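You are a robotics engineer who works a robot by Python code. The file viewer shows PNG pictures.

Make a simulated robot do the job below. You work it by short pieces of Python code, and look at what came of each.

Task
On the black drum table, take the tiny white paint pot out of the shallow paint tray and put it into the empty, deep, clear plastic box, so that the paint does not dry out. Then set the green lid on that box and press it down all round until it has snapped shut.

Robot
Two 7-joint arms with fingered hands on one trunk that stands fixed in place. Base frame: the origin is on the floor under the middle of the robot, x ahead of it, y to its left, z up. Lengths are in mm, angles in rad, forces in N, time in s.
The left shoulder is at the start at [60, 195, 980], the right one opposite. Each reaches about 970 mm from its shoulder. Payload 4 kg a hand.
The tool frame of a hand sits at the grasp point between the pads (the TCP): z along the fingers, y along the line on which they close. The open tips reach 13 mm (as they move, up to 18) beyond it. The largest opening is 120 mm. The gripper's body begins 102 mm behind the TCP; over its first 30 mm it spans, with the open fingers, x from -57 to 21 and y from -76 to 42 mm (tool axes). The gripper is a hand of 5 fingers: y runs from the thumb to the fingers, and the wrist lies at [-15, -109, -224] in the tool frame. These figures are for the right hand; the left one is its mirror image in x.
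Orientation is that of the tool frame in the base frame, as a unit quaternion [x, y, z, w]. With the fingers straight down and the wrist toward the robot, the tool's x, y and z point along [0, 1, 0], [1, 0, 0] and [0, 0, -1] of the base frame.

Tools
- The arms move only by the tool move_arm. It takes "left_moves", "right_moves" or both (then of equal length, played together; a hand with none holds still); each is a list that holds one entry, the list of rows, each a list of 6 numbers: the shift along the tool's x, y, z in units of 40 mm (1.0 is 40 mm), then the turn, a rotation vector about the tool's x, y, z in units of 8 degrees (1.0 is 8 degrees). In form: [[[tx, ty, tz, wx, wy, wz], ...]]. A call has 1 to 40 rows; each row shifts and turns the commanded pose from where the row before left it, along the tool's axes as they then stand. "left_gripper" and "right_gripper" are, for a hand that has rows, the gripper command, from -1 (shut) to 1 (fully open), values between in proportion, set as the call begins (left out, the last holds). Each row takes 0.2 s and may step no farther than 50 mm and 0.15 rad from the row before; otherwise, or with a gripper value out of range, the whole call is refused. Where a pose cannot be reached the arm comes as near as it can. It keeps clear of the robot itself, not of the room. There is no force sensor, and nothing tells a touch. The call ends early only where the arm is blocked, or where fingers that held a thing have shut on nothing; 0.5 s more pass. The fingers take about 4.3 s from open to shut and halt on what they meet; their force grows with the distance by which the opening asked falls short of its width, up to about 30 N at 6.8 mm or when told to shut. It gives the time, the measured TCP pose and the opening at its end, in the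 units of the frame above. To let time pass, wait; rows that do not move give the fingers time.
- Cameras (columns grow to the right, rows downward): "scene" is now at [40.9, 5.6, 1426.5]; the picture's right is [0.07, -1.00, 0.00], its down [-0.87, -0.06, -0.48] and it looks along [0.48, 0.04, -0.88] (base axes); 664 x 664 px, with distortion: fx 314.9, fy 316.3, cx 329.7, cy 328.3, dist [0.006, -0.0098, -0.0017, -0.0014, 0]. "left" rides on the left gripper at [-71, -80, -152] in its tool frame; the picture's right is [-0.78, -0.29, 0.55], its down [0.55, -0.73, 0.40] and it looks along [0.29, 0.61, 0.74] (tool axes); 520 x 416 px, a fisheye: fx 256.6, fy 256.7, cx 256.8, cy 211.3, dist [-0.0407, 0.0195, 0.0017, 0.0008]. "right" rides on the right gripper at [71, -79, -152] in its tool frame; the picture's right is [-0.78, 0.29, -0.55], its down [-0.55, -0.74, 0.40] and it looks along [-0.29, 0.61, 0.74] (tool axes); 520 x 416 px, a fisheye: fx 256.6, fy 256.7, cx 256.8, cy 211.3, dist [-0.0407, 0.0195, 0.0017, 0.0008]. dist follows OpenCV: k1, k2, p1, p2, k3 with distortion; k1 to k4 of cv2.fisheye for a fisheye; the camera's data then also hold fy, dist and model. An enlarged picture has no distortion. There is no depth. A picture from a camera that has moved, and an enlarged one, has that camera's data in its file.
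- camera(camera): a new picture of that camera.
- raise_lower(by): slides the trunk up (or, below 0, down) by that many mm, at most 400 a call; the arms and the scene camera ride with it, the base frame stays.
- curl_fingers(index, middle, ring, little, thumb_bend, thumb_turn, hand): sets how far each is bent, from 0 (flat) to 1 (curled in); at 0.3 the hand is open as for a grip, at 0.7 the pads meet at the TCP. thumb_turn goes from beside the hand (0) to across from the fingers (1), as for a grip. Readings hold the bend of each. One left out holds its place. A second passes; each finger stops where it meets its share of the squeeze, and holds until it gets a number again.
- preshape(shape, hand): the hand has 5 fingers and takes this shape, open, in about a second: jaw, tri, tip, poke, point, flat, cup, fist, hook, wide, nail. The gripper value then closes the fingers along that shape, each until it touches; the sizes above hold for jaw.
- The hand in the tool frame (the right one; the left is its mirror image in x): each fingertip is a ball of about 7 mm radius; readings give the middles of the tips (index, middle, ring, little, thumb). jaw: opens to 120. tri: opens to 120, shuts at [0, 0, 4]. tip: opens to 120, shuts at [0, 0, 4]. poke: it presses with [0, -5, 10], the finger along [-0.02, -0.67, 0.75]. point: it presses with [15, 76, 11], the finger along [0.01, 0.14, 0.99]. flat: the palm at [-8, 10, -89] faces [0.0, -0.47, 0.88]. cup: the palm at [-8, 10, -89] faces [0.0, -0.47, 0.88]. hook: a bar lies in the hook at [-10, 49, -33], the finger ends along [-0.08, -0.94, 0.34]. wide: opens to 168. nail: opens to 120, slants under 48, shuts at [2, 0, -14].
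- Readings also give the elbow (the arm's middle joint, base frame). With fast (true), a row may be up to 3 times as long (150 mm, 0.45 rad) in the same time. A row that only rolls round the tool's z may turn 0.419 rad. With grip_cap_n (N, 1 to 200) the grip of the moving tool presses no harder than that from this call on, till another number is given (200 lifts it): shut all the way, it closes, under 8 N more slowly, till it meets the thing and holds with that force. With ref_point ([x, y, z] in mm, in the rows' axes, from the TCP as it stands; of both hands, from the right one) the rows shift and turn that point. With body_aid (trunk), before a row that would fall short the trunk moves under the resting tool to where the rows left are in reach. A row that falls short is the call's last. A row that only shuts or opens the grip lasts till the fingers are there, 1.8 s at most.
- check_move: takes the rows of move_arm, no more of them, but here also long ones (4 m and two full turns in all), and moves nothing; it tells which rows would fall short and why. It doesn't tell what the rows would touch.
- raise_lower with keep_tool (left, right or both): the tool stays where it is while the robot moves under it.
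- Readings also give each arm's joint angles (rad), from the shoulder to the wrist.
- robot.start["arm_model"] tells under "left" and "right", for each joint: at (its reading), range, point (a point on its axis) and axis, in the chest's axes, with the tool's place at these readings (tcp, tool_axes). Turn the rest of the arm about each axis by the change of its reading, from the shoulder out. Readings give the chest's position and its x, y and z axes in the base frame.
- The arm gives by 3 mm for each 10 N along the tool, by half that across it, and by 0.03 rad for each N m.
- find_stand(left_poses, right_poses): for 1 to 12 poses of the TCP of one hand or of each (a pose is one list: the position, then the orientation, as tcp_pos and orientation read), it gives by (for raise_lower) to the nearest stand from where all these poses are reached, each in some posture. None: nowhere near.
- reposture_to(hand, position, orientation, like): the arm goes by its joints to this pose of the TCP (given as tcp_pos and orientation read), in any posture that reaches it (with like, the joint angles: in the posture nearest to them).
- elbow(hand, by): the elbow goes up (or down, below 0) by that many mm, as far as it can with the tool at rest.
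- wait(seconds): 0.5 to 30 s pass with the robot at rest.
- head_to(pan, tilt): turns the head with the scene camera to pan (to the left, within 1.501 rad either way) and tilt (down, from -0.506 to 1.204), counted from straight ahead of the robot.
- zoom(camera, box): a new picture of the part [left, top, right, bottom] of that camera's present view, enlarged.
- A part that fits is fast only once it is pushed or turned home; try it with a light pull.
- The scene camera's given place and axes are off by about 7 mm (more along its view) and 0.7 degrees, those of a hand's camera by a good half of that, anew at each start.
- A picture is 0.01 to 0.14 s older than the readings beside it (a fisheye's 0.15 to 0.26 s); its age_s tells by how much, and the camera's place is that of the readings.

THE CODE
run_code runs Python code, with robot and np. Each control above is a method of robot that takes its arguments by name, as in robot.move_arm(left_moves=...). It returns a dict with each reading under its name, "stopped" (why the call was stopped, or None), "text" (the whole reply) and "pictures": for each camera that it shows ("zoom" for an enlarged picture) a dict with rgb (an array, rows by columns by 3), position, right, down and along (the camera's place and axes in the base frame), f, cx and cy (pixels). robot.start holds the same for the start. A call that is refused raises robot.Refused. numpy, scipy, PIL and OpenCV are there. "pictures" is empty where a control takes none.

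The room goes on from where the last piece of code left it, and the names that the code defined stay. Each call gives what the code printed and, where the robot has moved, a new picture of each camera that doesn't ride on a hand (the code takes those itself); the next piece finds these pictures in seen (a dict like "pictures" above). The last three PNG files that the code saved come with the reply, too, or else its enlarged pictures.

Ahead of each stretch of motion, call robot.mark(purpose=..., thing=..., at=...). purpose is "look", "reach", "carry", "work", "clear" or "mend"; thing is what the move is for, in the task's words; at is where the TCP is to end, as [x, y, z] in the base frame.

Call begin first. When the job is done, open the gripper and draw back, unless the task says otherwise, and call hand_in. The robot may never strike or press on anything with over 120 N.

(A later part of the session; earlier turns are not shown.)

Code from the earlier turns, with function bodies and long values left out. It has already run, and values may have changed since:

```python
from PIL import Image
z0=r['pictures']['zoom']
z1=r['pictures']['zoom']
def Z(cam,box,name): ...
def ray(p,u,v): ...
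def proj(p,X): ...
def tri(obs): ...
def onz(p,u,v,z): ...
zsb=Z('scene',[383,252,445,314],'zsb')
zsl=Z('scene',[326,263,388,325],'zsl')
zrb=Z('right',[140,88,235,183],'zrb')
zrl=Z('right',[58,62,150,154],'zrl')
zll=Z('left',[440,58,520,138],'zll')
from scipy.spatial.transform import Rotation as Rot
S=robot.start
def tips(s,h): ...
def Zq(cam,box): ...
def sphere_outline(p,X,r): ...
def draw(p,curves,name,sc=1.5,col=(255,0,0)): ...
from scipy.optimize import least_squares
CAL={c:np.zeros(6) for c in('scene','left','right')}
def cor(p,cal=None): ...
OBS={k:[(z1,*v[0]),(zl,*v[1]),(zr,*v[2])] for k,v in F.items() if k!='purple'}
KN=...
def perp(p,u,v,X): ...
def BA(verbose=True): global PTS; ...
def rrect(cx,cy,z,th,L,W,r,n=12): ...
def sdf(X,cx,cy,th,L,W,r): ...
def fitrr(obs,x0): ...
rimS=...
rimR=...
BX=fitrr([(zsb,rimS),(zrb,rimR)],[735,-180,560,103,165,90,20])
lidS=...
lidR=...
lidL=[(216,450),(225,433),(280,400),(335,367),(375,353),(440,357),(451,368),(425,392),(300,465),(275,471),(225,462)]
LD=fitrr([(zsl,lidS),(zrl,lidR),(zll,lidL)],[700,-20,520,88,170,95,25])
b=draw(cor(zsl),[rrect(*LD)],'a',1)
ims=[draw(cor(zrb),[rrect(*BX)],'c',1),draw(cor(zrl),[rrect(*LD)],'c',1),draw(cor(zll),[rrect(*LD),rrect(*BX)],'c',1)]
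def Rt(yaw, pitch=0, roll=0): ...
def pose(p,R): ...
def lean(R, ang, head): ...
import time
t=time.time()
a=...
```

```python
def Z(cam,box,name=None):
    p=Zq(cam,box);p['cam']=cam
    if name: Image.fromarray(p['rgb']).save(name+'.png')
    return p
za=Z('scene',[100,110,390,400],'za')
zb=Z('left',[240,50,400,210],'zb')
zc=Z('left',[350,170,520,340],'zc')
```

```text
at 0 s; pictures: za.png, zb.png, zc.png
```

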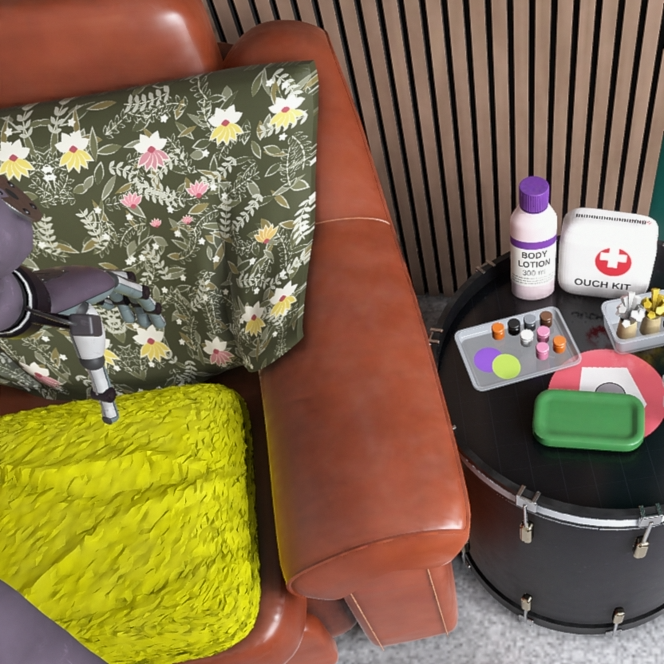

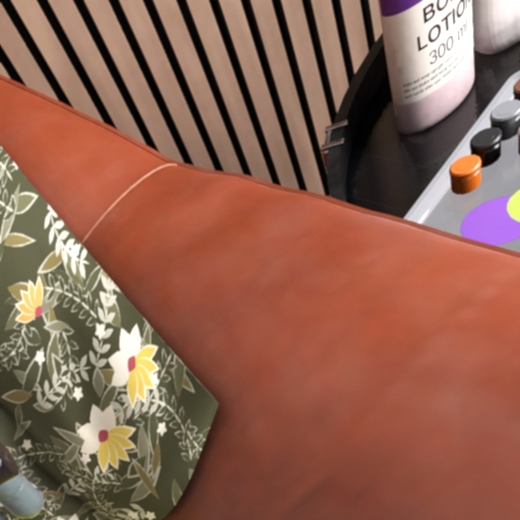

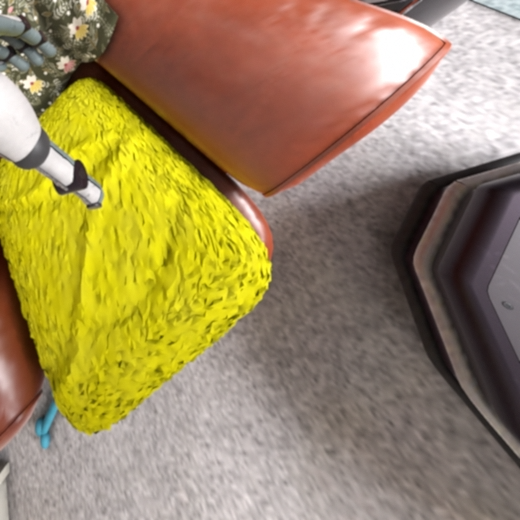

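```python
print('seam out',tri([(cor(za),388,223),(cor(zb),177,165)]))
print('flower',tri([(cor(za),282,298),(cor(zb),132,364)]))
print('pillow corner',tri([(cor(za),304,338),(cor(zb),218,404)]))
print('front outer',tri([(cor(za),462,530),(cor(zc),447,43)]))
print('front inner',tri([(cor(za),288,582),(cor(zc),263,194)]))
print('rim clip',tri([(cor(za),437,336),(cor(zb),338,133)]))
AM=S['arm_model']
def fk(h,q,chest):
    m=AM[h];R=np.eye(3);t=np.zeros(3);P=[]
    for i in range(7):
        p=np.array(m['point'][i]);a=np.array(m['axis'][i]);a=a/np.linalg.norm(a)
        P.append(R@p+t+chest)
        Ri=Rot.from_rotvec(a*(q[i]-m['at'][i])).as_matrix()
        t=t+R@(p-Ri@p);R=R@Ri
    return R@np.array(m['tcp'])+t+chest,R@np.array(m['tool_axes']).T,np.array(P)
def ik(h,p,R,chest,q0):
    rg=np.array(AM[h]['range']);q0=np.clip(q0,rg[:,0]+.06,rg[:,1]-.06)
    def f(q):
        pp,RR,_=fk(h,q,chest)
        return np.concatenate([pp-p,300*Rot.from_matrix(RR@R.T).as_rotvec(),0.5*(q-q0)])
    s=least_squares(f,q0,bounds=(rg[:,0]+.05,rg[:,1]-.05));return s.x,np.linalg.norm(s.fun[:6])
for dz in (-150,-180,-210,-250):
  ch=np.array([0.8,1.1,981+dz])
  for a in (8,12,15):
    out=[]
    for p,R in [([848,80,520],lean(Rt(-30),a,-5)),([848,80,600],lean(Rt(-30),a,-5)),([725,-205,520],lean(Rt(-60),a,-35)),([725,-205,600],lean(Rt(-60),a,-35)),([725,-205,520],lean(Rt(-70),a,-45))]:
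        q,e=ik('left',np.array(p,float),R,ch,np.array(S['left_joint angles']));out.append((round(q[3],2),round(e,1)))
    print(dz,a,[(float(x),float(y)) for x,y in out])
```

```text
seam out (array([957.39, 308.12, 637.92]), [2.1, 2.1])
flower (array([775.22, 429.88, 651.18]), [0.8, 0.8])
pillow corner (array([731.26, 397.19, 614.73]), [2.9, 2.9])
front outer (array([471.4 , 134.11, 555.44]), [0.8, 0.8])
front inner (array([400.5 , 377.22, 489.71]), [1.5, 1.5])
rim clip (array([795.72, 220.68, 629.83]), [43.1, 43.1])
-150 8 [(0.85, 0.0), (0.92, 0.0), (0.95, 0.0), (1.01, 0.0), (0.83, 0.0)]
-150 12 [(0.94, 0.0), (1.01, 0.0), (1.04, 0.0), (1.1, 0.0), (0.93, 0.0)]
-150 15 [(0.99, 0.0), (1.07, 0.0), (1.09, 0.0), (1.15, 0.0), (0.99, 0.0)]
-180 8 [(0.88, 0.0), (0.92, 0.0), (0.98, 0.0), (1.02, 0.0), (0.86, 0.0)]
-180 12 [(0.97, 0.0), (1.02, 0.0), (1.07, 0.0), (1.11, 0.0), (0.96, 0.0)]
-180 15 [(1.03, 0.0), (1.08, 0.0), (1.12, 0.0), (1.16, 0.0), (1.03, 0.0)]
-210 8 [(0.91, 0.0), (0.92, 0.0), (1.0, 0.0), (1.01, 0.0), (0.88, 0.0)]
-210 12 [(1.0, 0.0), (1.02, 0.0), (1.09, 0.0), (1.1, 0.0), (0.98, 0.0)]
-210 15 [(1.05, 0.0), (1.08, 0.0), (1.14, 0.0), (1.16, 0.0), (1.05, 0.0)]
-250 8 [(0.92, 0.0), (0.9, 0.0), (1.02, 0.0), (0.99, 0.0), (0.89, 0.0)]
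-250 12 [(1.02, 0.0), (1.01, 0.0), (1.1, 0.0), (1.09, 0.0), (1.0, 0.0)]
-250 15 [(1.08, 0.0), (1.07, 0.0), (1.16, 0.0), (1.15, 0.0), (1.06, 0.0)]
at 0 s; pictures: none, as the robot has not moved
```

```python
def show(r,h=None):
    print('t',r['time_s'],'stopped',r['stopped'],'chest',r.get('chest position'))
    for hh in ([h] if h else ['left','right']):
        print({k:r[k] for k in r if k.startswith(hh)})
robot.mark(purpose="reach",thing="white paint pot",at=[848,80,522])
cur=robot.raise_lower(by=-200,keep_tool="both")
print(cur['text'])
```

```text
time_s: 7.5
left_tcp_pos: [519.9, 488.0, 806.7]
left_orientation: [0.707, 0.707, -0.001, -0.002]
left_opening: 119.6
left_shape: jaw
left_bend: [0.3, 0.3, 0.3, 0.3, 0.3, 0.97]
left_fingertips: [[-6.2, 67.5, 4.8], [11.2, 67.1, 4.7], [28.1, 68.2, 0.1], [42.8, 68.5, -17.9], [0.0, -66.5, 2.0]]
left_joint angles: [0.438, 0.017, 0.075, 1.698, -0.066, 0.707, -0.447]
left_elbow: [101.4, 327.7, 1106.8]
right_tcp_pos: [440.6, -351.8, 776.5]
right_orientation: [0.707, 0.708, -0.001, 0.0]
right_opening: 119.8
right_shape: jaw
right_bend: [0.3, 0.3, 0.3, 0.3, 0.3, 0.97]
right_fingertips: [[6.0, 66.7, 4.4], [-11.0, 66.7, 5.3], [-27.8, 68.2, -0.1], [-42.9, 69.6, -18.3], [-0.5, -66.3, 2.0]]
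right_joint angles: [-1.695, 0.503, -2.154, 2.096, 0.628, 0.656, -0.85]
right_elbow: [71.9, -159.4, 1132.2]
trunk travel left (down, up): [-202.0, 388.0]
chest position: [2.1, -0.0, 780.6]
chest axes: [[1.0, 0.0, -0.0011], [0.0, 1.0, -0.0006], [0.0011, 0.0006, 1.0]]
head pan, tilt: [0.073, 1.068]
at 8 s; pictures: scene
```

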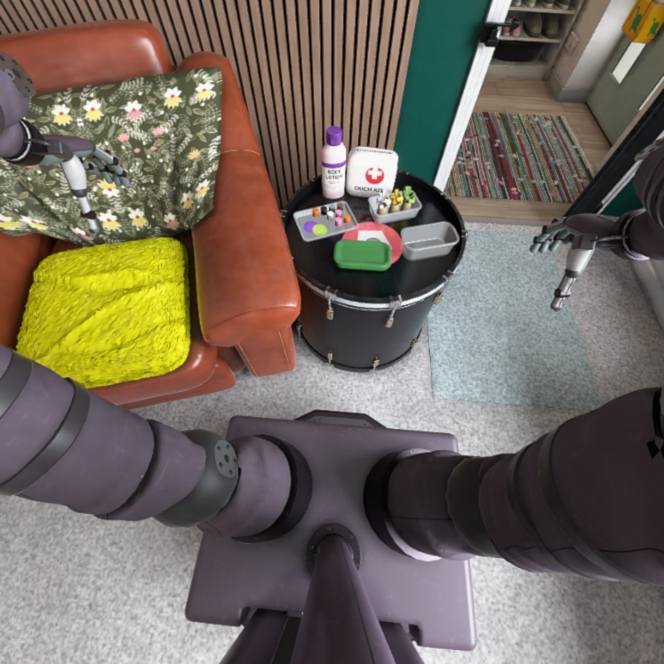

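```python
s2t=Z('scene',[290,187,360,257],'s2t')
s2l=Z('scene',[330,210,406,286],'s2l')
s2b=Z('scene',[395,205,465,275],'s2b')
from scipy.spatial.transform import Slerp
from scipy.interpolate import PchipInterpolator
def getpose(r,h): return np.array(r[h+'_tcp_pos'],float),Rot.from_quat(r[h+'_orientation']).as_matrix()
def path(p0,R0,wps,step=35,astep=0.11,n=None,ease=True,minrows=2):
    P=[np.array(p0,float)]+[np.array(w[0],float) for w in wps];Rs=[R0]+[w[1] for w in wps]
    s=[0]
    for i in range(1,len(P)):
        st=wps[i-1][2] if len(wps[i-1])>2 else step
        s.append(s[-1]+max(np.linalg.norm(P[i]-P[i-1])/st,np.linalg.norm(Rot.from_matrix(Rs[i-1].T@Rs[i]).as_rotvec())/astep,1e-3))
    s=np.array(s)
    if n is None: n=max(minrows,int(np.ceil(s[-1]))+(2 if ease and s[-1]>2 else 0))
    w=np.ones(n)
    if ease and n>=5: w[0]=w[-1]=.35;w[1]=w[-2]=.72
    u=np.minimum(np.cumsum(w)/w.sum()*s[-1],s[-1])
    pp=PchipInterpolator(s,np.array(P))(u);RR=Slerp(s,Rot.from_matrix(np.array(Rs)))(u).as_matrix()
    return list(zip(pp,RR))
def torows(p0,R0,ps):
    rows=[];p,R=np.array(p0,float),R0
    for pp,RR in ps:
        rows.append([float(v) for v in np.concatenate([R.T@(pp-p)/40,Rot.from_matrix(R.T@RR).as_rotvec(degrees=True)/8])]);p,R=np.array(pp,float),RR
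    return rows
def plan(h,wps,**k):
    p0,R0=getpose(cur,h);return torows(p0,R0,path(p0,R0,wps,**k))
def chk(h,ps):
    p0,R0=getpose(cur,h);return robot.check_move(**{h+'_moves':[torows(p0,R0,ps)]})['text']
for a,yb,pb in [(8,-60,[722,-200]),(10,-60,[722,-200]),(12,-68,[722,-205]),(15,-70,[722,-210])]:
    Rp=lean(Rt(-30),a,-5);Rb=lean(Rt(yb),a,yb+25)
    print(a,yb,chk('left',[([740,200,740],Rp),([848,80,600],Rp),([848,80,520],Rp),([830,60,620],Rp),(pb+[620],Rb),(pb+[520],Rb)]))
```

```text
8 -60 every row is in reach
left fingertips at the last pose, as now bent (base frame): [[751.0, -262.0, 527.0], [765.0, -253.0, 528.0], [780.0, -245.0, 534.0], [791.0, -237.0, 553.0], [690.0, -143.0, 513.0]]
10 -60 every row is in reach
left fingertips at the last pose, as now bent (base frame): [[751.0, -262.0, 529.0], [765.0, -253.0, 530.0], [780.0, -245.0, 536.0], [790.0, -237.0, 555.0], [690.0, -144.0, 510.0]]
12 -68 every row is in reach
left fingertips at the last pose, as now bent (base frame): [[742.0, -270.0, 531.0], [757.0, -264.0, 532.0], [772.0, -257.0, 539.0], [784.0, -250.0, 558.0], [699.0, -145.0, 509.0]]
15 -70 every row is in reach
left fingertips at the last pose, as now bent (base frame): [[739.0, -275.0, 534.0], [755.0, -269.0, 536.0], [770.0, -263.0, 543.0], [781.0, -256.0, 562.0], [701.0, -150.0, 505.0]]
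at 8 s; pictures: scene, s2t.png, s2l.png, s2b.png
```

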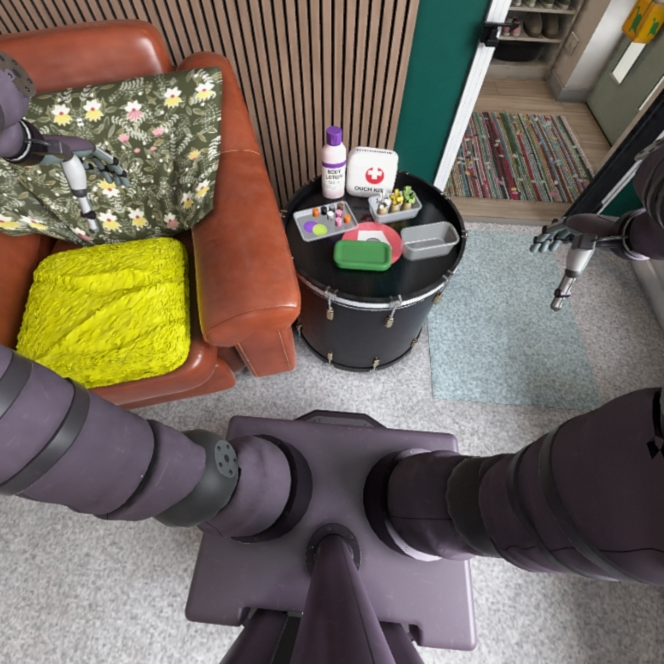

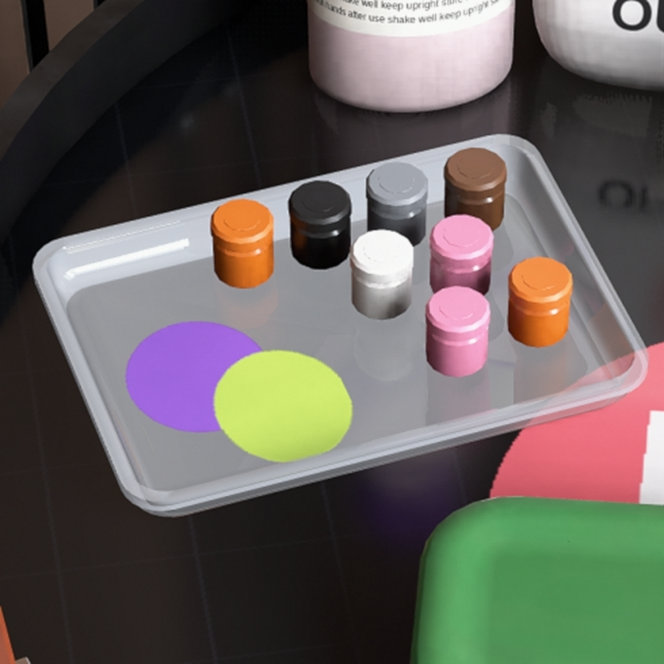

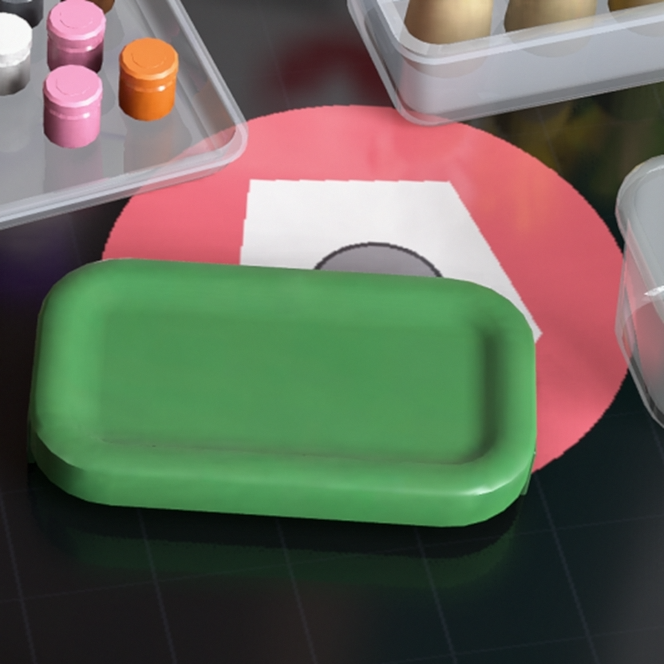

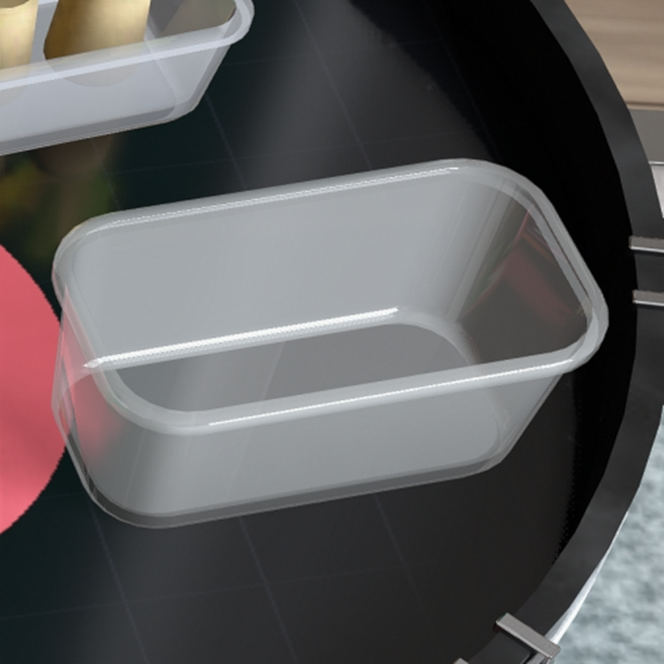

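```python
for k,uv in dict(white=(381.5,252),orangeL=(242,220),black=(320,201),grey=(397,181),brown=(475,168),pinkB=(461.5,236),pinkF=(457.5,308),orangeR=(540,279),lime=(283,406)).items(): OBS[k].append((s2t,*uv))
OBS['pentA'].append((s2l,250,180));OBS['pentB'].append((s2l,451,182));OBS['pentC'].append((s2l,542,335))
BA()
def mv(h,wps,g=None,cap=None,extra=0,**k):
    global cur
    rows=plan(h,wps,**k)+[[0.]*6]*extra
    kw={h+'_moves':[rows]}
    if g is not None: kw[h+'_gripper']=g
    if cap is not None: kw['grip_cap_n']=cap
    cur=robot.move_arm(**kw);print(len(rows),'rows');show(cur,h);return cur
G=lambda o:-1+2*o/120
robot.mark(purpose="reach",thing="white paint pot",at=[848,80,522])
cur=robot.preshape(shape="tip",hand="left");show(cur,'left')
Rp=lean(Rt(-30),11,-5)
mv('left',[([740,190,730],lean(Rt(-24),9,-5)),([840,83,590],Rp)],g=G(34))
l1=robot.camera(camera='left')['pictures']['left'];Image.fromarray(l1['rgb']).resize((1040,832),Image.LANCZOS).save('l1.png')
```

```text
{'scene': array([-5.69, -6.5 , -0.59,  0.17, -0.37, -0.49]), 'left': array([ 1.64, -0.75, -1.2 , -0.03,  0.15, -0.03]), 'right': array([-3.95,  0.61,  5.45, -0.13, -0.01,  0.38])} 10.87676914721994
white [848.99  79.04 524.03] [3.2  0.85 2.47] [0.4, 0.3, 0.3, 0.4]
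orangeL [860.69 127.22 524.08] [3.25 0.89 2.48] [0.2, 0.1, 0.1, 0.2]
black [871.8  101.75 523.92] [3.33 0.88 2.5 ] [0.2, 0.0, 0.1, 0.3]
grey [883.68  76.36 524.12] [3.41 0.87 2.52] [0.1, 0.2, 0.4, 0.3]
brown [892.74  49.91 524.12] [3.49 0.86 2.54] [0.2, 0.6, 0.6, 0.1]
pinkB [858.86  52.28 523.92] [3.28 0.84 2.49] [0.4, 0.1, 0.1, 0.2]
pinkF [824.85  51.2  523.58] [3.09 0.83 2.45] [0.0, 0.0, 0.1, 0.2]
orangeR [841.    24.34 523.59] [3.2  0.83 2.48] [0.3, 0.4, 0.5, 0.3]
lime [796.7  107.77 503.1 ] [2.95 0.86 2.5 ] [0.3, 0.2, 0.2, 0.4]
pentA [809.46 -15.84 498.57] [3.13 0.82 2.61] [0.2, 0.8, 0.7, 0.3]
pentB [812.23 -88.65 500.9 ] [3.38 0.93 2.92] [0.4, 0.4, 0.4, 0.4]
pentC [ 742.38 -121.32  499.66] [3.   0.89 2.92] [0.1, 0.3, 0.1, 0.8]
[0.2, 0.6, 0.3, 0.3, 0.6, 0.4, 0.3, 1.1, 0.4, 1.2, 0.7, 1.7, 0.8, 0.1, 0.6, 0.6]
t 8.4 stopped None chest [2.1, -0.0, 780.7]
{'left_tcp_pos': [519.9, 487.9, 806.7], 'left_orientation': [0.707, 0.707, -0.001, -0.001], 'left_opening': 119.7, 'left_shape': 'tip', 'left_bend': [0.3, 0.92, 0.92, 0.92, 0.3, 0.97], 'left_fingertips': [[0.0, 66.4, 5.2], [7.8, -6.6, -53.8], [24.9, -9.3, -61.1], [38.6, -11.7, -66.9], [-0.1, -66.8, 0.4]], 'left_joint angles': [0.438, 0.017, 0.075, 1.7, -0.068, 0.705, -0.447], 'left_elbow': [101.4, 327.7, 1106.8]}
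19 rows
t 13.3 stopped None chest [1.0, -0.0, 780.5]
{'left_tcp_pos': [837.5, 84.3, 592.2], 'left_orientation': [0.861, 0.499, 0.078, 0.056], 'left_opening': 33.5, 'left_shape': 'tip', 'left_bend': [0.58, 0.93, 0.95, 0.96, 0.59, 1.0], 'left_fingertips': [[0.4, 23.4, 4.4], [8.6, -6.8, -56.4], [24.4, -9.9, -65.9], [37.3, -10.8, -73.8], [-0.4, -25.1, 3.8]], 'left_joint angles': [-0.065, 1.018, 0.159, 1.185, -0.595, 0.248, -0.059], 'left_elbow': [376.9, 221.5, 933.4], "left joints allow a turn about the tool's z of": [0.698, -1.571]}
at 13 s; pictures: scene, l1.png
```

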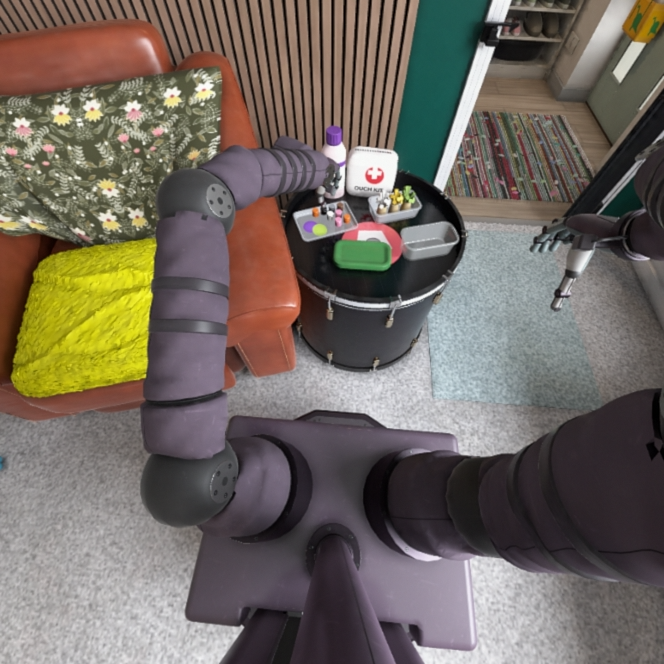

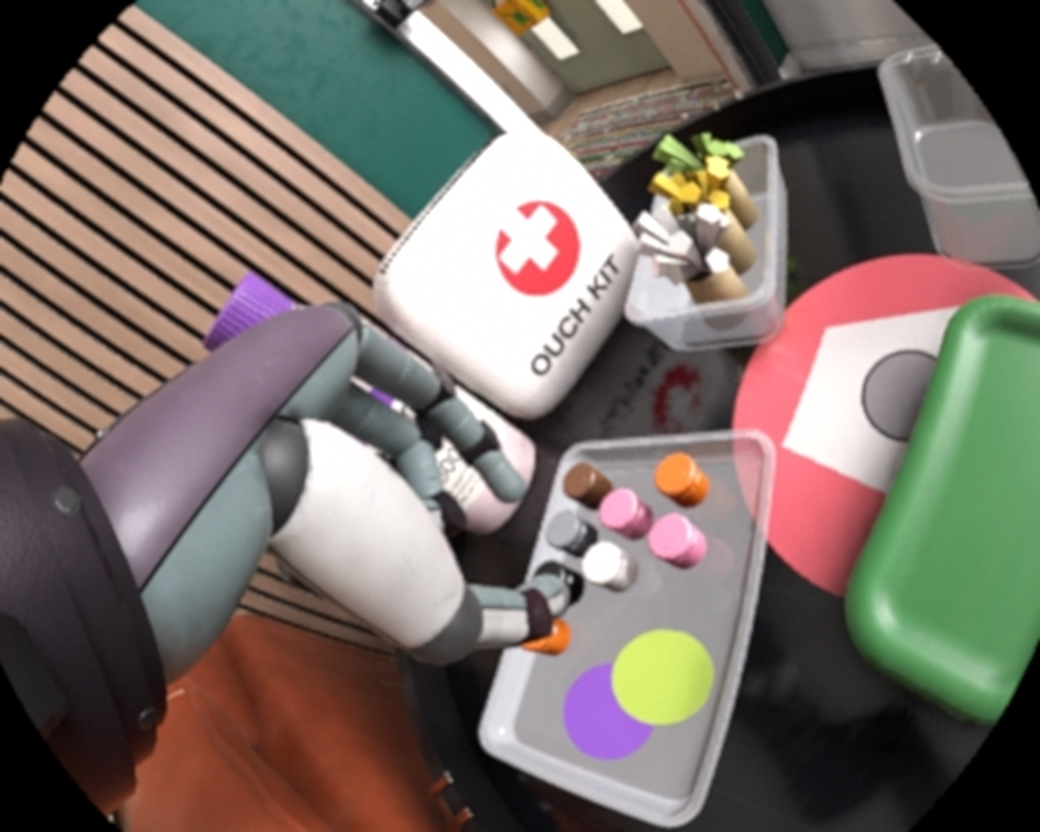

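```python
l1z=Z('left',[235,210,365,340]);s3=Z('scene',[300,165,365,230])
tl=tips(cur,'left');print(tl)
def circ(c,r,z=None):
    t=np.linspace(0,2*np.pi,40);return np.stack([c[0]+r*np.cos(t),c[1]+r*np.sin(t),np.full(40,c[2] if z is None else z)],1)
POTS=['white','orangeL','black','grey','brown','pinkB','pinkF','orangeR']
cv=[sphere_outline(l1z,X,7) for X in tl[[0,4]]]+[circ(PTS[k],10) for k in POTS]
draw(cor(l1z),cv,'a',2);draw(l1z,[],'b',2)
draw(cor(s3),[sphere_outline(s3,X,7) for X in tl[[0,4]]],'c',1.5);
l1lid=Z('left',[380,130,520,370]);l1box=Z('left',[420,15,520,145]);l1pent=Z('left',[360,130,490,260]);print(l1lid['rgb'].shape)
```

```text
[[858.44  72.97 591.99]
 [825.19  96.19 647.05]
 [828.48 111.62 657.07]
 [832.53 123.42 665.68]
 [816.67  96.32 584.06]]
(520, 520, 3)
at 13 s; pictures: a.png, b.png, c.png
```

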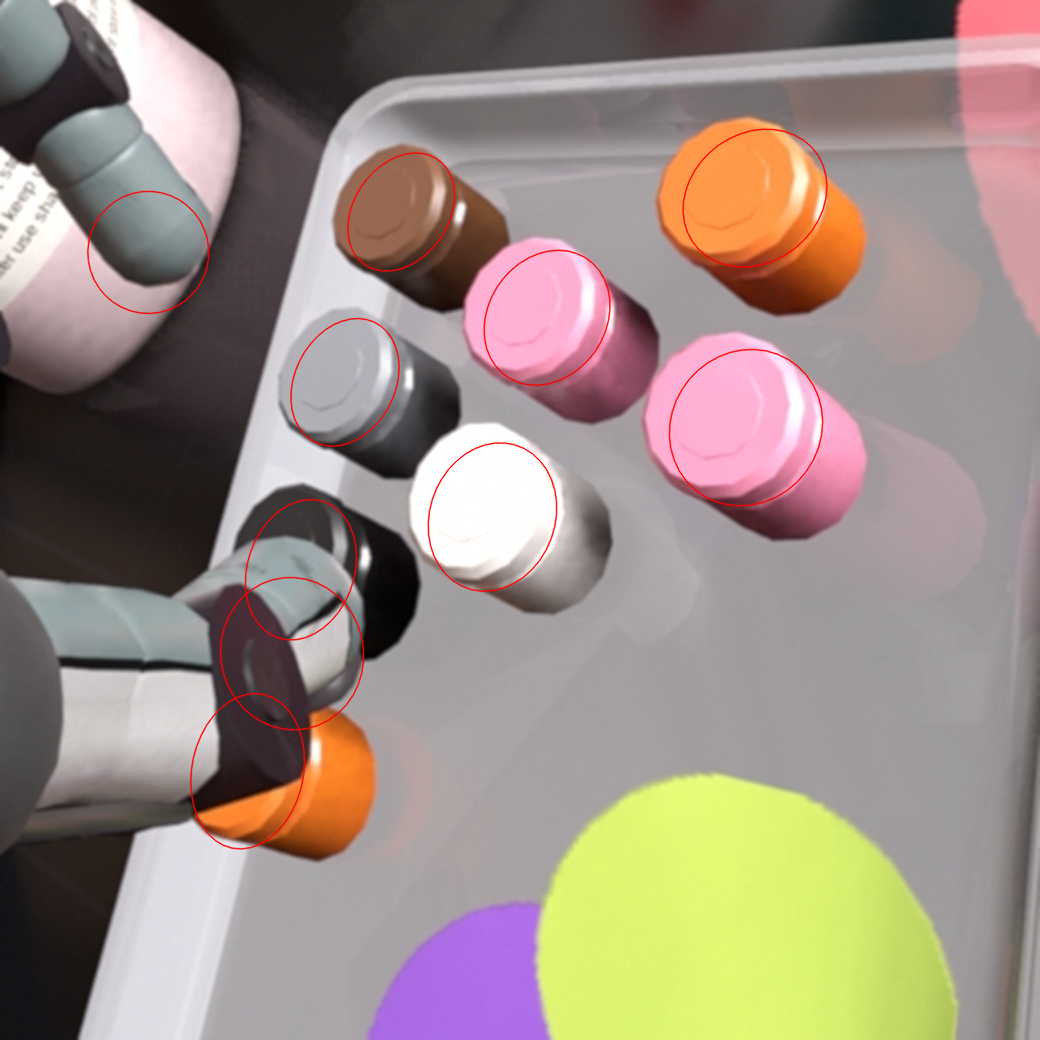

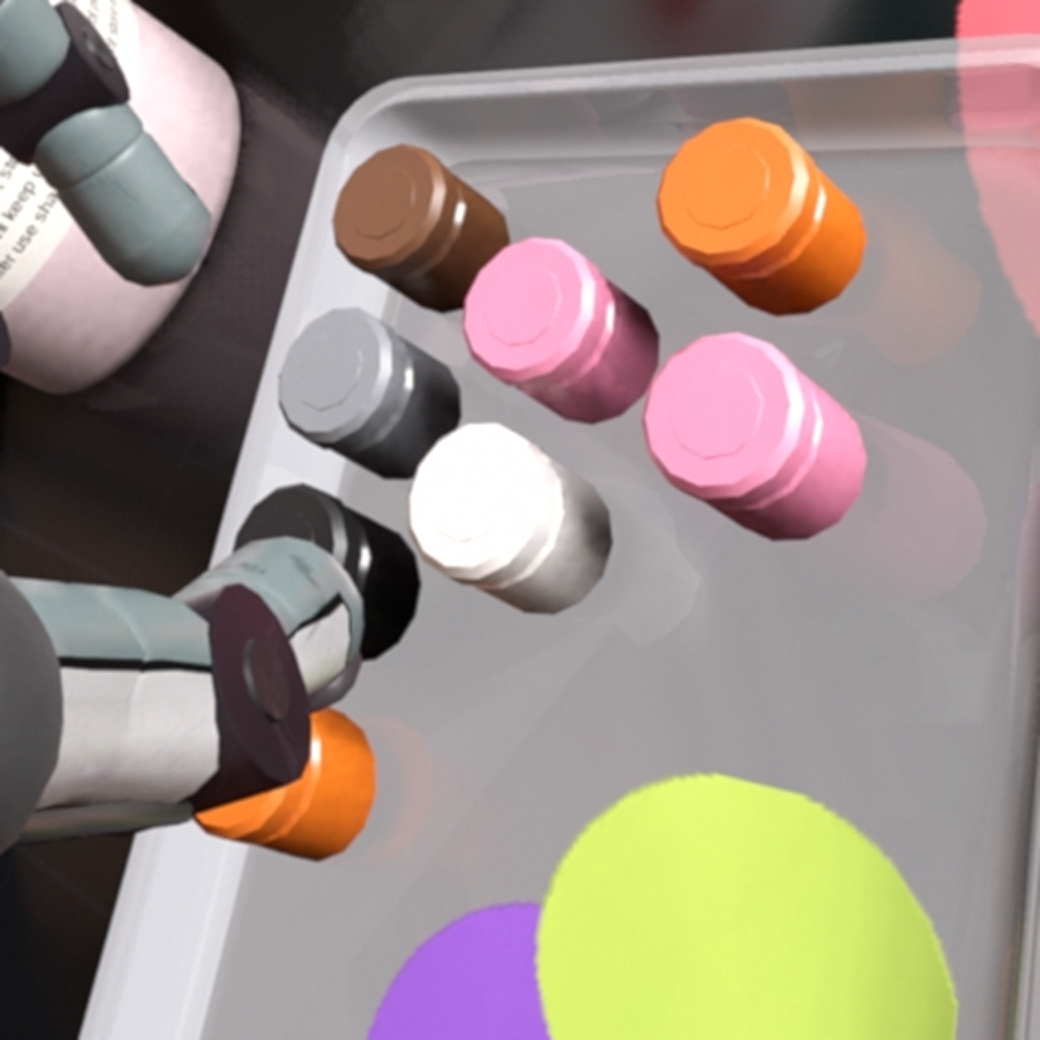

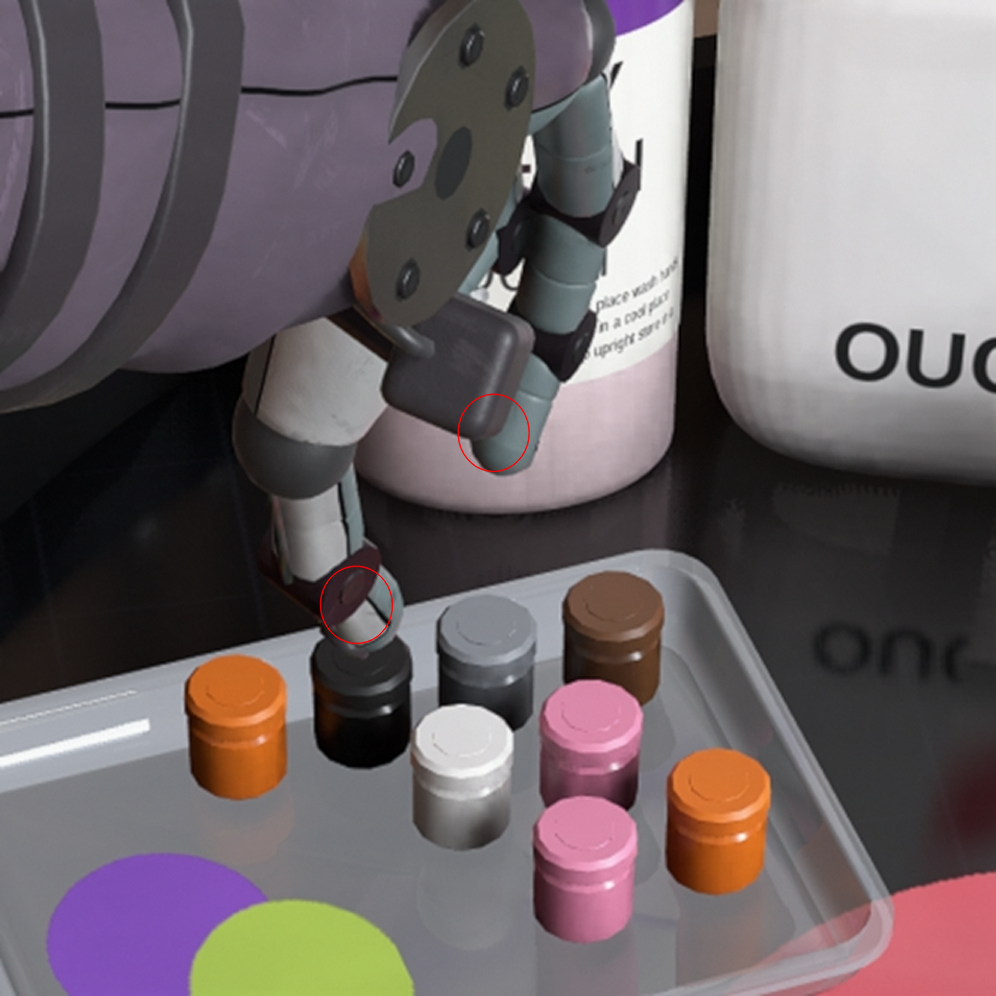

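```python
def addobs(p,d,sc=1):
    for k,(u,v) in d.items(): OBS.setdefault(k,[]).append((p,(u+.5)/sc-.5,(v+.5)/sc-.5))
addobs(l1z,dict(white=(471,503),grey=(330,373),brown=(384,203),pinkB=(521,305),pinkF=(716,410),orangeR=(725,188)),2)
addobs(s3,dict(white=(462,733),orangeL=(236,685),grey=(486,623),brown=(613,599),pinkB=(591,709),pinkF=(585,827),orangeR=(719,778)),1.5)
KN+=[(s3,504/1.5,441/1.5,tl[0],1),(l1z,79,115,tl[0],1),(s3,366/1.5,612/1.5,tl[4],2),(l1z,145,306,tl[4],2)]
PO={}
def pkey(p): return (p['cam'],)+tuple(np.round(p['position'],1))
def cor(p,cal=None,po=None):
    c=(cal or CAL)[p['cam']]+(PO if po is None else po).get(pkey(p),0)
    R=np.stack([p['right'],p['down'],p['along']],1)
    R2=R@Rot.from_rotvec(np.radians(c[3:])).as_matrix()
    q=dict(p);q['position']=p['position']+R@c[:3];q['right'],q['down'],q['along']=R2.T
    return q
def BA(verbose=True):
    global PTS,PO
    keys=[k for k in OBS if len(OBS[k])>1];cams=list(CAL)
    pk=sorted({pkey(o[0]) for k in keys for o in OBS[k]})
    n0=18+3*len(keys)
    x0=np.concatenate([CAL[c] for c in cams]+[tri([(cor(p),u,v) for p,u,v in OBS[k]])[0] for k in keys]+[np.zeros(6*len(pk))])
    def f(x):
        cal={c:x[6*i:6*i+6] for i,c in enumerate(cams)};cache={}
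        po={k:x[n0+6*i:n0+6*i+6] for i,k in enumerate(pk)}
        def C(p):
            if id(p) not in cache: cache[id(p)]=cor(p,cal,po)
            return cache[id(p)]
        r=[cal['scene']/np.array([5,5,8,.5,.5,.5]),cal['left']/np.array([2.5,2.5,4,.3,.3,.3]),cal['right']/np.array([2.5,2.5,4,.3,.3,.3])]
        r+=[v/np.array([.6,.6,.6,.06,.06,.06]) for v in po.values()]
        for i,k in enumerate(keys):
            X=x[18+3*i:21+3*i]
            for p,u,v in OBS[k]:
                e,L=perp(C(p),u,v,X);r.append(e/(0.25+L*0.0003))
        for p,u,v,X,s in KN:
            e,L=perp(C(p) if p['cam']=='scene' else cor(p,cal,{}),u,v,X);r.append(e/(1.3*s))
        return np.concatenate(r)
    s=least_squares(f,x0);x=s.x
    for i,c in enumerate(cams): CAL[c]=x[6*i:6*i+6]
    PO={k:x[n0+6*i:n0+6*i+6] for i,k in enumerate(pk)}
    cov=np.linalg.inv(s.jac.T@s.jac);sd=np.sqrt(np.diag(cov))
    PTS={k:x[18+3*i:21+3*i] for i,k in enumerate(keys)}
    if verbose:
        print(CAL,s.cost)
        for i,k in enumerate(keys): print(k,PTS[k],sd[18+3*i:21+3*i],[round(float(np.linalg.norm(perp(cor(p),u,v,PTS[k])[0])),1) for p,u,v in OBS[k]])
        print([round(float(np.linalg.norm(perp(cor(p),u,v,X)[0])),1) for p,u,v,X,s in KN])
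        print([v for v in PO.values()])
BA()
p0,R0=getpose(cur,'left')
for nm,a,b in(('index',(504,441),(79,115)),('thumb',(366,612),(145,306))):
    X,e=tri([(cor(s3),a[0]/1.5,a[1]/1.5),(cor(l1z),*b)]);print(nm,X,e,R0.T@(X-p0))
print(Rot.from_matrix(R0.T@Rp).as_rotvec(degrees=True))
W=PTS['white']
for k in POTS[1:]:
    d=PTS[k]-W;print(k,np.hypot(*d[:2]).round(1),np.degrees(np.arctan2(d[1],d[0])).round(1))
draw(cor(l1z),[circ(PTS[k],10.5,PTS[k][2]-2) for k in POTS]+[circ(PTS[k],10,PTS[k][2]-22) for k in POTS],'a',2);
```

```text
{'scene': array([-3.29, -3.12,  0.21,  0.42, -0.52, -0.57]), 'left': array([ 2.55, -0.57, -3.79, -0.11, -0.13, -0.17]), 'right': array([-4.17,  1.09,  4.98,  0.01,  0.06,  0.44])} 26.569827667637245
white [851.07  79.93 524.56] [2.51 0.63 2.33] [0.4, 0.4, 0.2, 0.3, 0.2, 0.6]
orangeL [862.83 128.25 524.53] [2.57 0.7  2.34] [0.2, 0.2, 0.3, 0.1, 0.3]
black [874.1  102.77 524.38] [2.62 0.69 2.36] [0.2, 0.1, 0.1, 0.3]
grey [885.85  77.41 524.47] [2.67 0.65 2.35] [0.1, 0.4, 0.1, 0.5, 0.4, 0.1]
brown [895.27  50.91 524.49] [2.73 0.64 2.36] [0.1, 0.6, 0.5, 0.2, 0.1, 0.2]
pinkB [861.48  53.26 524.32] [2.57 0.62 2.34] [0.7, 0.2, 0.1, 0.1, 0.3, 0.1]
pinkF [827.17  51.93 523.93] [2.41 0.59 2.31] [0.2, 0.1, 0.3, 0.2, 0.3, 0.2]
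orangeR [843.57  25.25 523.89] [2.49 0.6  2.31] [0.1, 0.4, 0.7, 0.3, 0.2, 0.2]
lime [798.64 108.63 503.52] [2.37 0.68 2.39] [0.3, 0.2, 0.2, 0.3]
pentA [811.86 -15.09 498.69] [2.47 0.65 2.44] [0.2, 0.7, 0.5, 0.2]
pentB [814.97 -88.   500.61] [2.59 0.75 2.54] [0.3, 0.4, 0.4, 0.3]
pentC [ 744.74 -120.82  499.25] [2.32 0.74 2.54] [0.2, 0.3, 0.1, 0.5]
[0.5, 0.8, 0.5, 0.3, 0.8, 0.5, 0.4, 1.4, 0.7, 1.5, 1.1, 1.7, 1.3, 0.8, 0.4, 0.9, 1.5, 2.0, 1.4, 2.3]
[array([-0.08, -0.24,  0.18, -0.  , -0.02, -0.02]), array([ 0.17,  0.17, -0.23, -0.  ,  0.01,  0.01]), array([ 0.18,  0.09,  0.02, -0.  ,  0.02,  0.02]), array([-0.05, -0.19,  0.03,  0.02, -0.  , -0.03]), array([ 0.1 ,  0.06, -0.03,  0.  ,  0.01,  0.02]), array([-0.1 ,  0.09, -0.  , -0.02, -0.02, -0.  ])]
index [859.63  71.42 590.31] [0.4, 0.4] [-0.5  24.88  6.31]
thumb [822.74  95.77 578.02] [0.1, 0.1] [  1.62 -20.71  10.9 ]
[0.07 0.09 0.2 ]
orangeL 49.7 76.3
black 32.4 44.8
grey 34.9 -4.1
brown 52.9 -33.3
pinkB 28.6 -68.7
pinkF 36.8 -130.5
orangeR 55.2 -97.8
at 13 s; pictures: a.png
```

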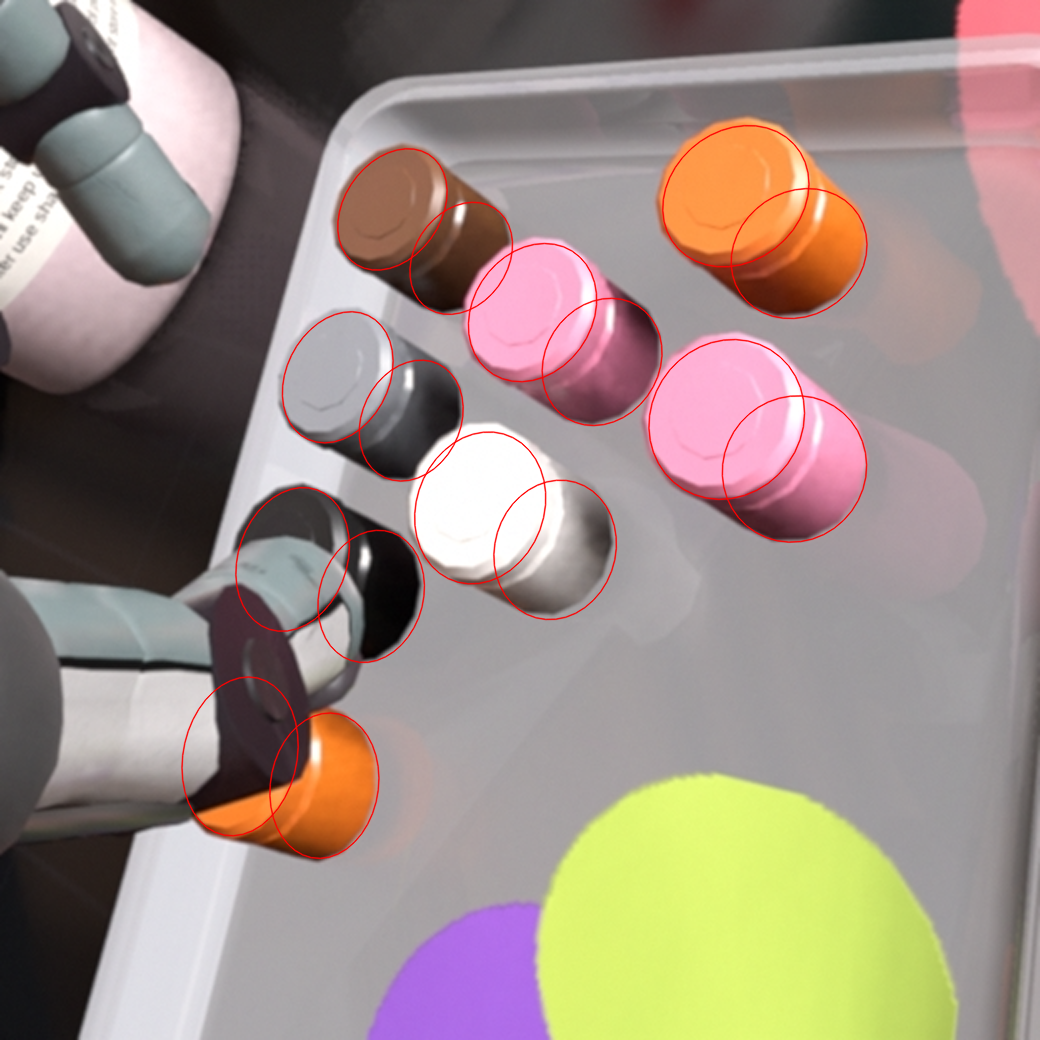

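```python
r2=Z('right',[100,18,156,74])
draw(cor(r2),[sphere_outline(r2,X,7) for X in tl[[0,4]]]+[circ(PTS[k],10.5,PTS[k][2]-2) for k in POTS],'a',2);
r2w=Z('right',[70,0,170,100],'b')
```

```text
at 13 s; pictures: a.png, b.png
```

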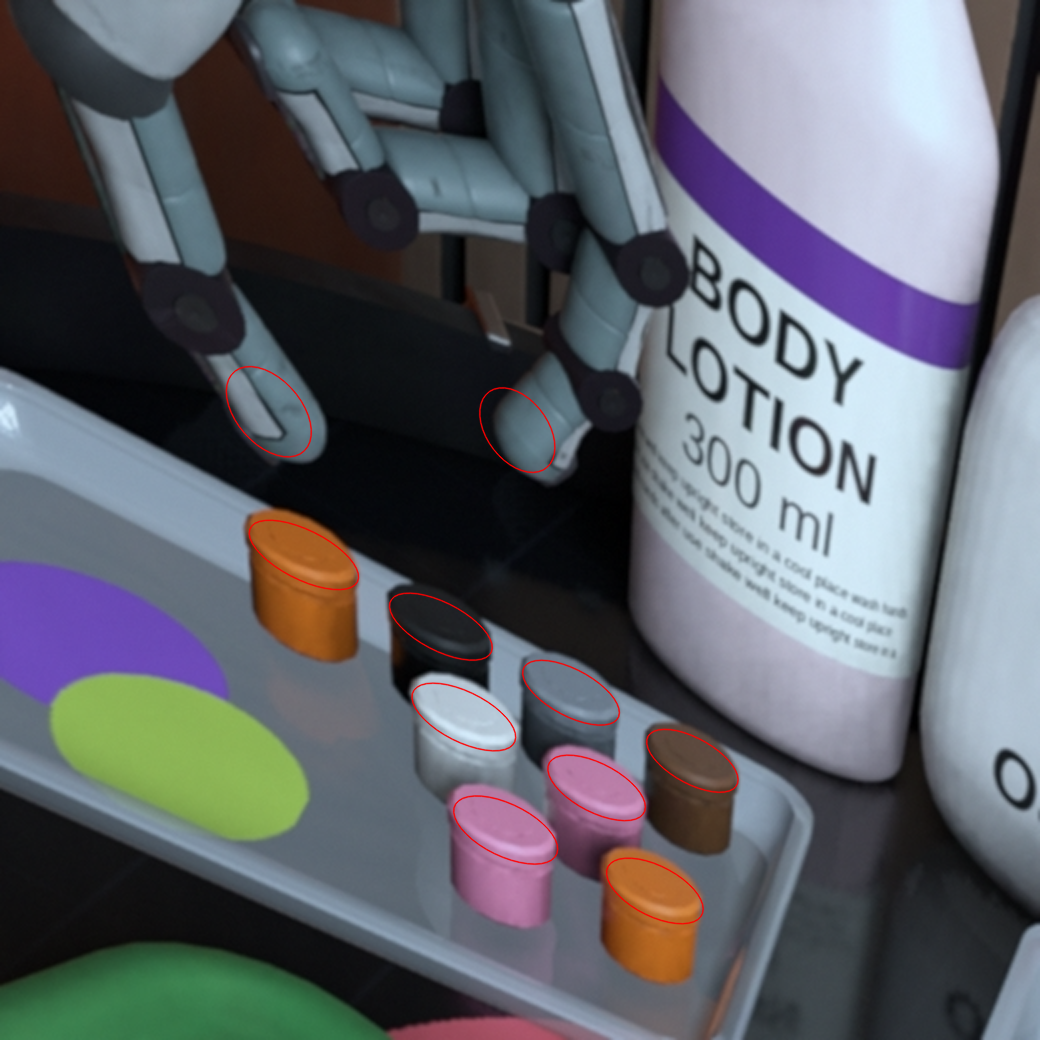

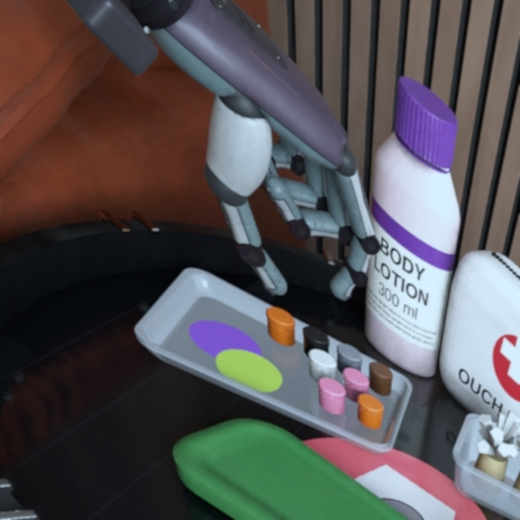

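```python
addobs(r2,dict(white=(463,704),orangeL=(302,542),black=(440,614),grey=(571,681),brown=(692,749),pinkB=(595,775),pinkF=(502,816),orangeR=(651,877)),2)
KN=[k for k in KN if k[4]==1]+[(r2,266,219,tl[0],1)]
BA()
for nm,a,b,c in(('index',(504,441),(158,230),(533,440)),('thumb',(370,612),(295,605),(285,422)),('DIP',(579,350),(97,58),(612,400)),('PIP',(620,210),None,(654,273)),('thIP',(350,588),(265,675),(194,312)),('midDIP',None,None,(383,212)),('midPIP',None,None,(562,235))):
    ob=[(cor(p),uv[0]/s,uv[1]/s) for p,uv,s in((s3,a,1.5),(l1z,b,2),(r2,c,2)) if uv]
    if len(ob)>1:
        X,e=tri(ob)
    else:
        o,d=ray(*ob[0]);X=o+d*((2-(o-p0)@R0[:,0])/(d@R0[:,0]));e=None
    print(nm,X,e,R0.T@(X-p0))
for a,rel,yb,pb in [(5,25,-55,[730,-205]),(6,25,-55,[730,-205]),(7,25,-55,[730,-205]),(6,35,-60,[730,-205]),(7,35,-60,[730,-205])]:
    R1=lean(Rt(-30),a,-30+rel);Rb=lean(Rt(yb),a,yb+rel)
    print(a,rel,yb,chk('left',[([851,80,550],R1),([851,80,520],R1),([848,80,580],R1),([800,0,620],R1),(pb+[620],Rb),(pb+[520],Rb)]))
```

```text
{'scene': array([-2.97, -4.04,  0.06,  0.36, -0.54, -0.57]), 'left': array([ 2.75, -0.84, -6.38, -0.15, -0.11, -0.13]), 'right': array([-4.4 ,  1.17,  3.24,  0.01,  0.03,  0.39])} 27.719243284344714
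white [847.98  79.81 527.1 ] [2.01 0.63 1.8 ] [0.4, 0.4, 0.3, 0.3, 0.2, 0.6, 0.1]
orangeL [859.7  127.99 527.01] [2.04 0.7  1.8 ] [0.2, 0.1, 0.3, 0.0, 0.3, 0.1]
black [870.95 102.59 526.88] [2.08 0.69 1.81] [0.2, 0.1, 0.1, 0.2, 0.1]
grey [882.67  77.3  526.92] [2.13 0.66 1.81] [0.1, 0.5, 0.1, 0.5, 0.4, 0.1, 0.2]
brown [891.96  50.92 527.01] [2.17 0.63 1.82] [0.1, 0.6, 0.5, 0.2, 0.1, 0.2, 0.1]
pinkB [858.24  53.28 526.94] [2.05 0.61 1.8 ] [0.6, 0.2, 0.2, 0.0, 0.3, 0.1, 0.1]
pinkF [823.99  51.99 526.65] [1.94 0.59 1.78] [0.2, 0.1, 0.3, 0.2, 0.3, 0.1, 0.3]
orangeR [840.22  25.46 526.69] [1.99 0.59 1.78] [0.3, 0.4, 0.8, 0.2, 0.3, 0.1, 0.4]
lime [795.68 108.43 506.16] [1.92 0.69 1.87] [0.3, 0.2, 0.2, 0.3]
pentA [808.81 -14.87 501.39] [2.02 0.62 1.93] [0.2, 0.8, 0.6, 0.2]
pentB [812.09 -87.49 503.18] [2.24 0.68 2.13] [0.2, 0.4, 0.4, 0.2]
pentC [ 742.19 -120.24  501.78] [2.05 0.65 2.18] [0.1, 0.3, 0.1, 0.5]
[0.5, 0.8, 0.5, 0.9, 0.7, 0.3, 0.4, 1.4, 1.1, 1.1, 0.7, 0.5, 1.4, 2.1, 1.5]
[array([-0.06, -0.22,  0.18, -0.01, -0.01, -0.02]), array([ 0.19,  0.18, -0.31, -0.  ,  0.01,  0.02]), array([ 0.2 , -0.09, -0.04,  0.01,  0.02,  0.04]), array([ 0.14,  0.16,  0.18, -0.02,  0.02, -0.  ]), array([-0.05, -0.2 ,  0.  ,  0.02, -0.  , -0.03]), array([ 0.11,  0.08,  0.  , -0.01,  0.01,  0.02]), array([-0.1 ,  0.06, -0.  , -0.01, -0.02, -0.  ])]
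index [858.53  71.38 591.3 ] [0.6, 0.4, 0.6] [-0.99 24.14  5.13]
thumb [816.19  94.13 584.08] [0.6, 0.6, 0.2] [ -2.54 -24.42   3.73]
DIP [864.29  57.85 608.58] [0.5, 0.3, 0.8] [ -8.56  38.76 -10.49]
PIP [864.89  50.48 638.92] [0.5, 0.5] [-12.29  48.21 -40.01]
thIP [797.04  95.55 605.52] [0.7, 0.8, 0.4] [ -9.   -37.68 -20.99]
midDIP [834.03  85.36 627.65] None [  2.     2.7  -35.48]
midPIP [862.73  68.66 633.39] None [  2.    36.4  -35.34]
5 25 -55 every row is in reach
left fingertips at the last pose, as now bent (base frame): [[745.0, -226.0, 516.0], [729.0, -194.0, 575.0], [740.0, -182.0, 585.0], [750.0, -173.0, 593.0], [717.0, -186.0, 513.0]]
6 25 -55 every row is in reach
left fingertips at the last pose, as now bent (base frame): [[745.0, -226.0, 517.0], [729.0, -193.0, 575.0], [739.0, -181.0, 585.0], [749.0, -172.0, 593.0], [717.0, -186.0, 513.0]]
7 25 -55 every row is in reach
left fingertips at the last pose, as now bent (base frame): [[745.0, -226.0, 517.0], [728.0, -193.0, 574.0], [738.0, -180.0, 585.0], [747.0, -172.0, 592.0], [717.0, -186.0, 512.0]]
6 35 -60 every row is in reach
left fingertips at the last pose, as now bent (base frame): [[744.0, -227.0, 516.0], [729.0, -194.0, 575.0], [741.0, -183.0, 586.0], [751.0, -175.0, 593.0], [719.0, -185.0, 513.0]]
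7 35 -60 every row is in reach
left fingertips at the last pose, as now bent (base frame): [[744.0, -227.0, 517.0], [728.0, -193.0, 575.0], [740.0, -182.0, 585.0], [750.0, -175.0, 593.0], [719.0, -185.0, 513.0]]
at 13 s; pictures: scene
```

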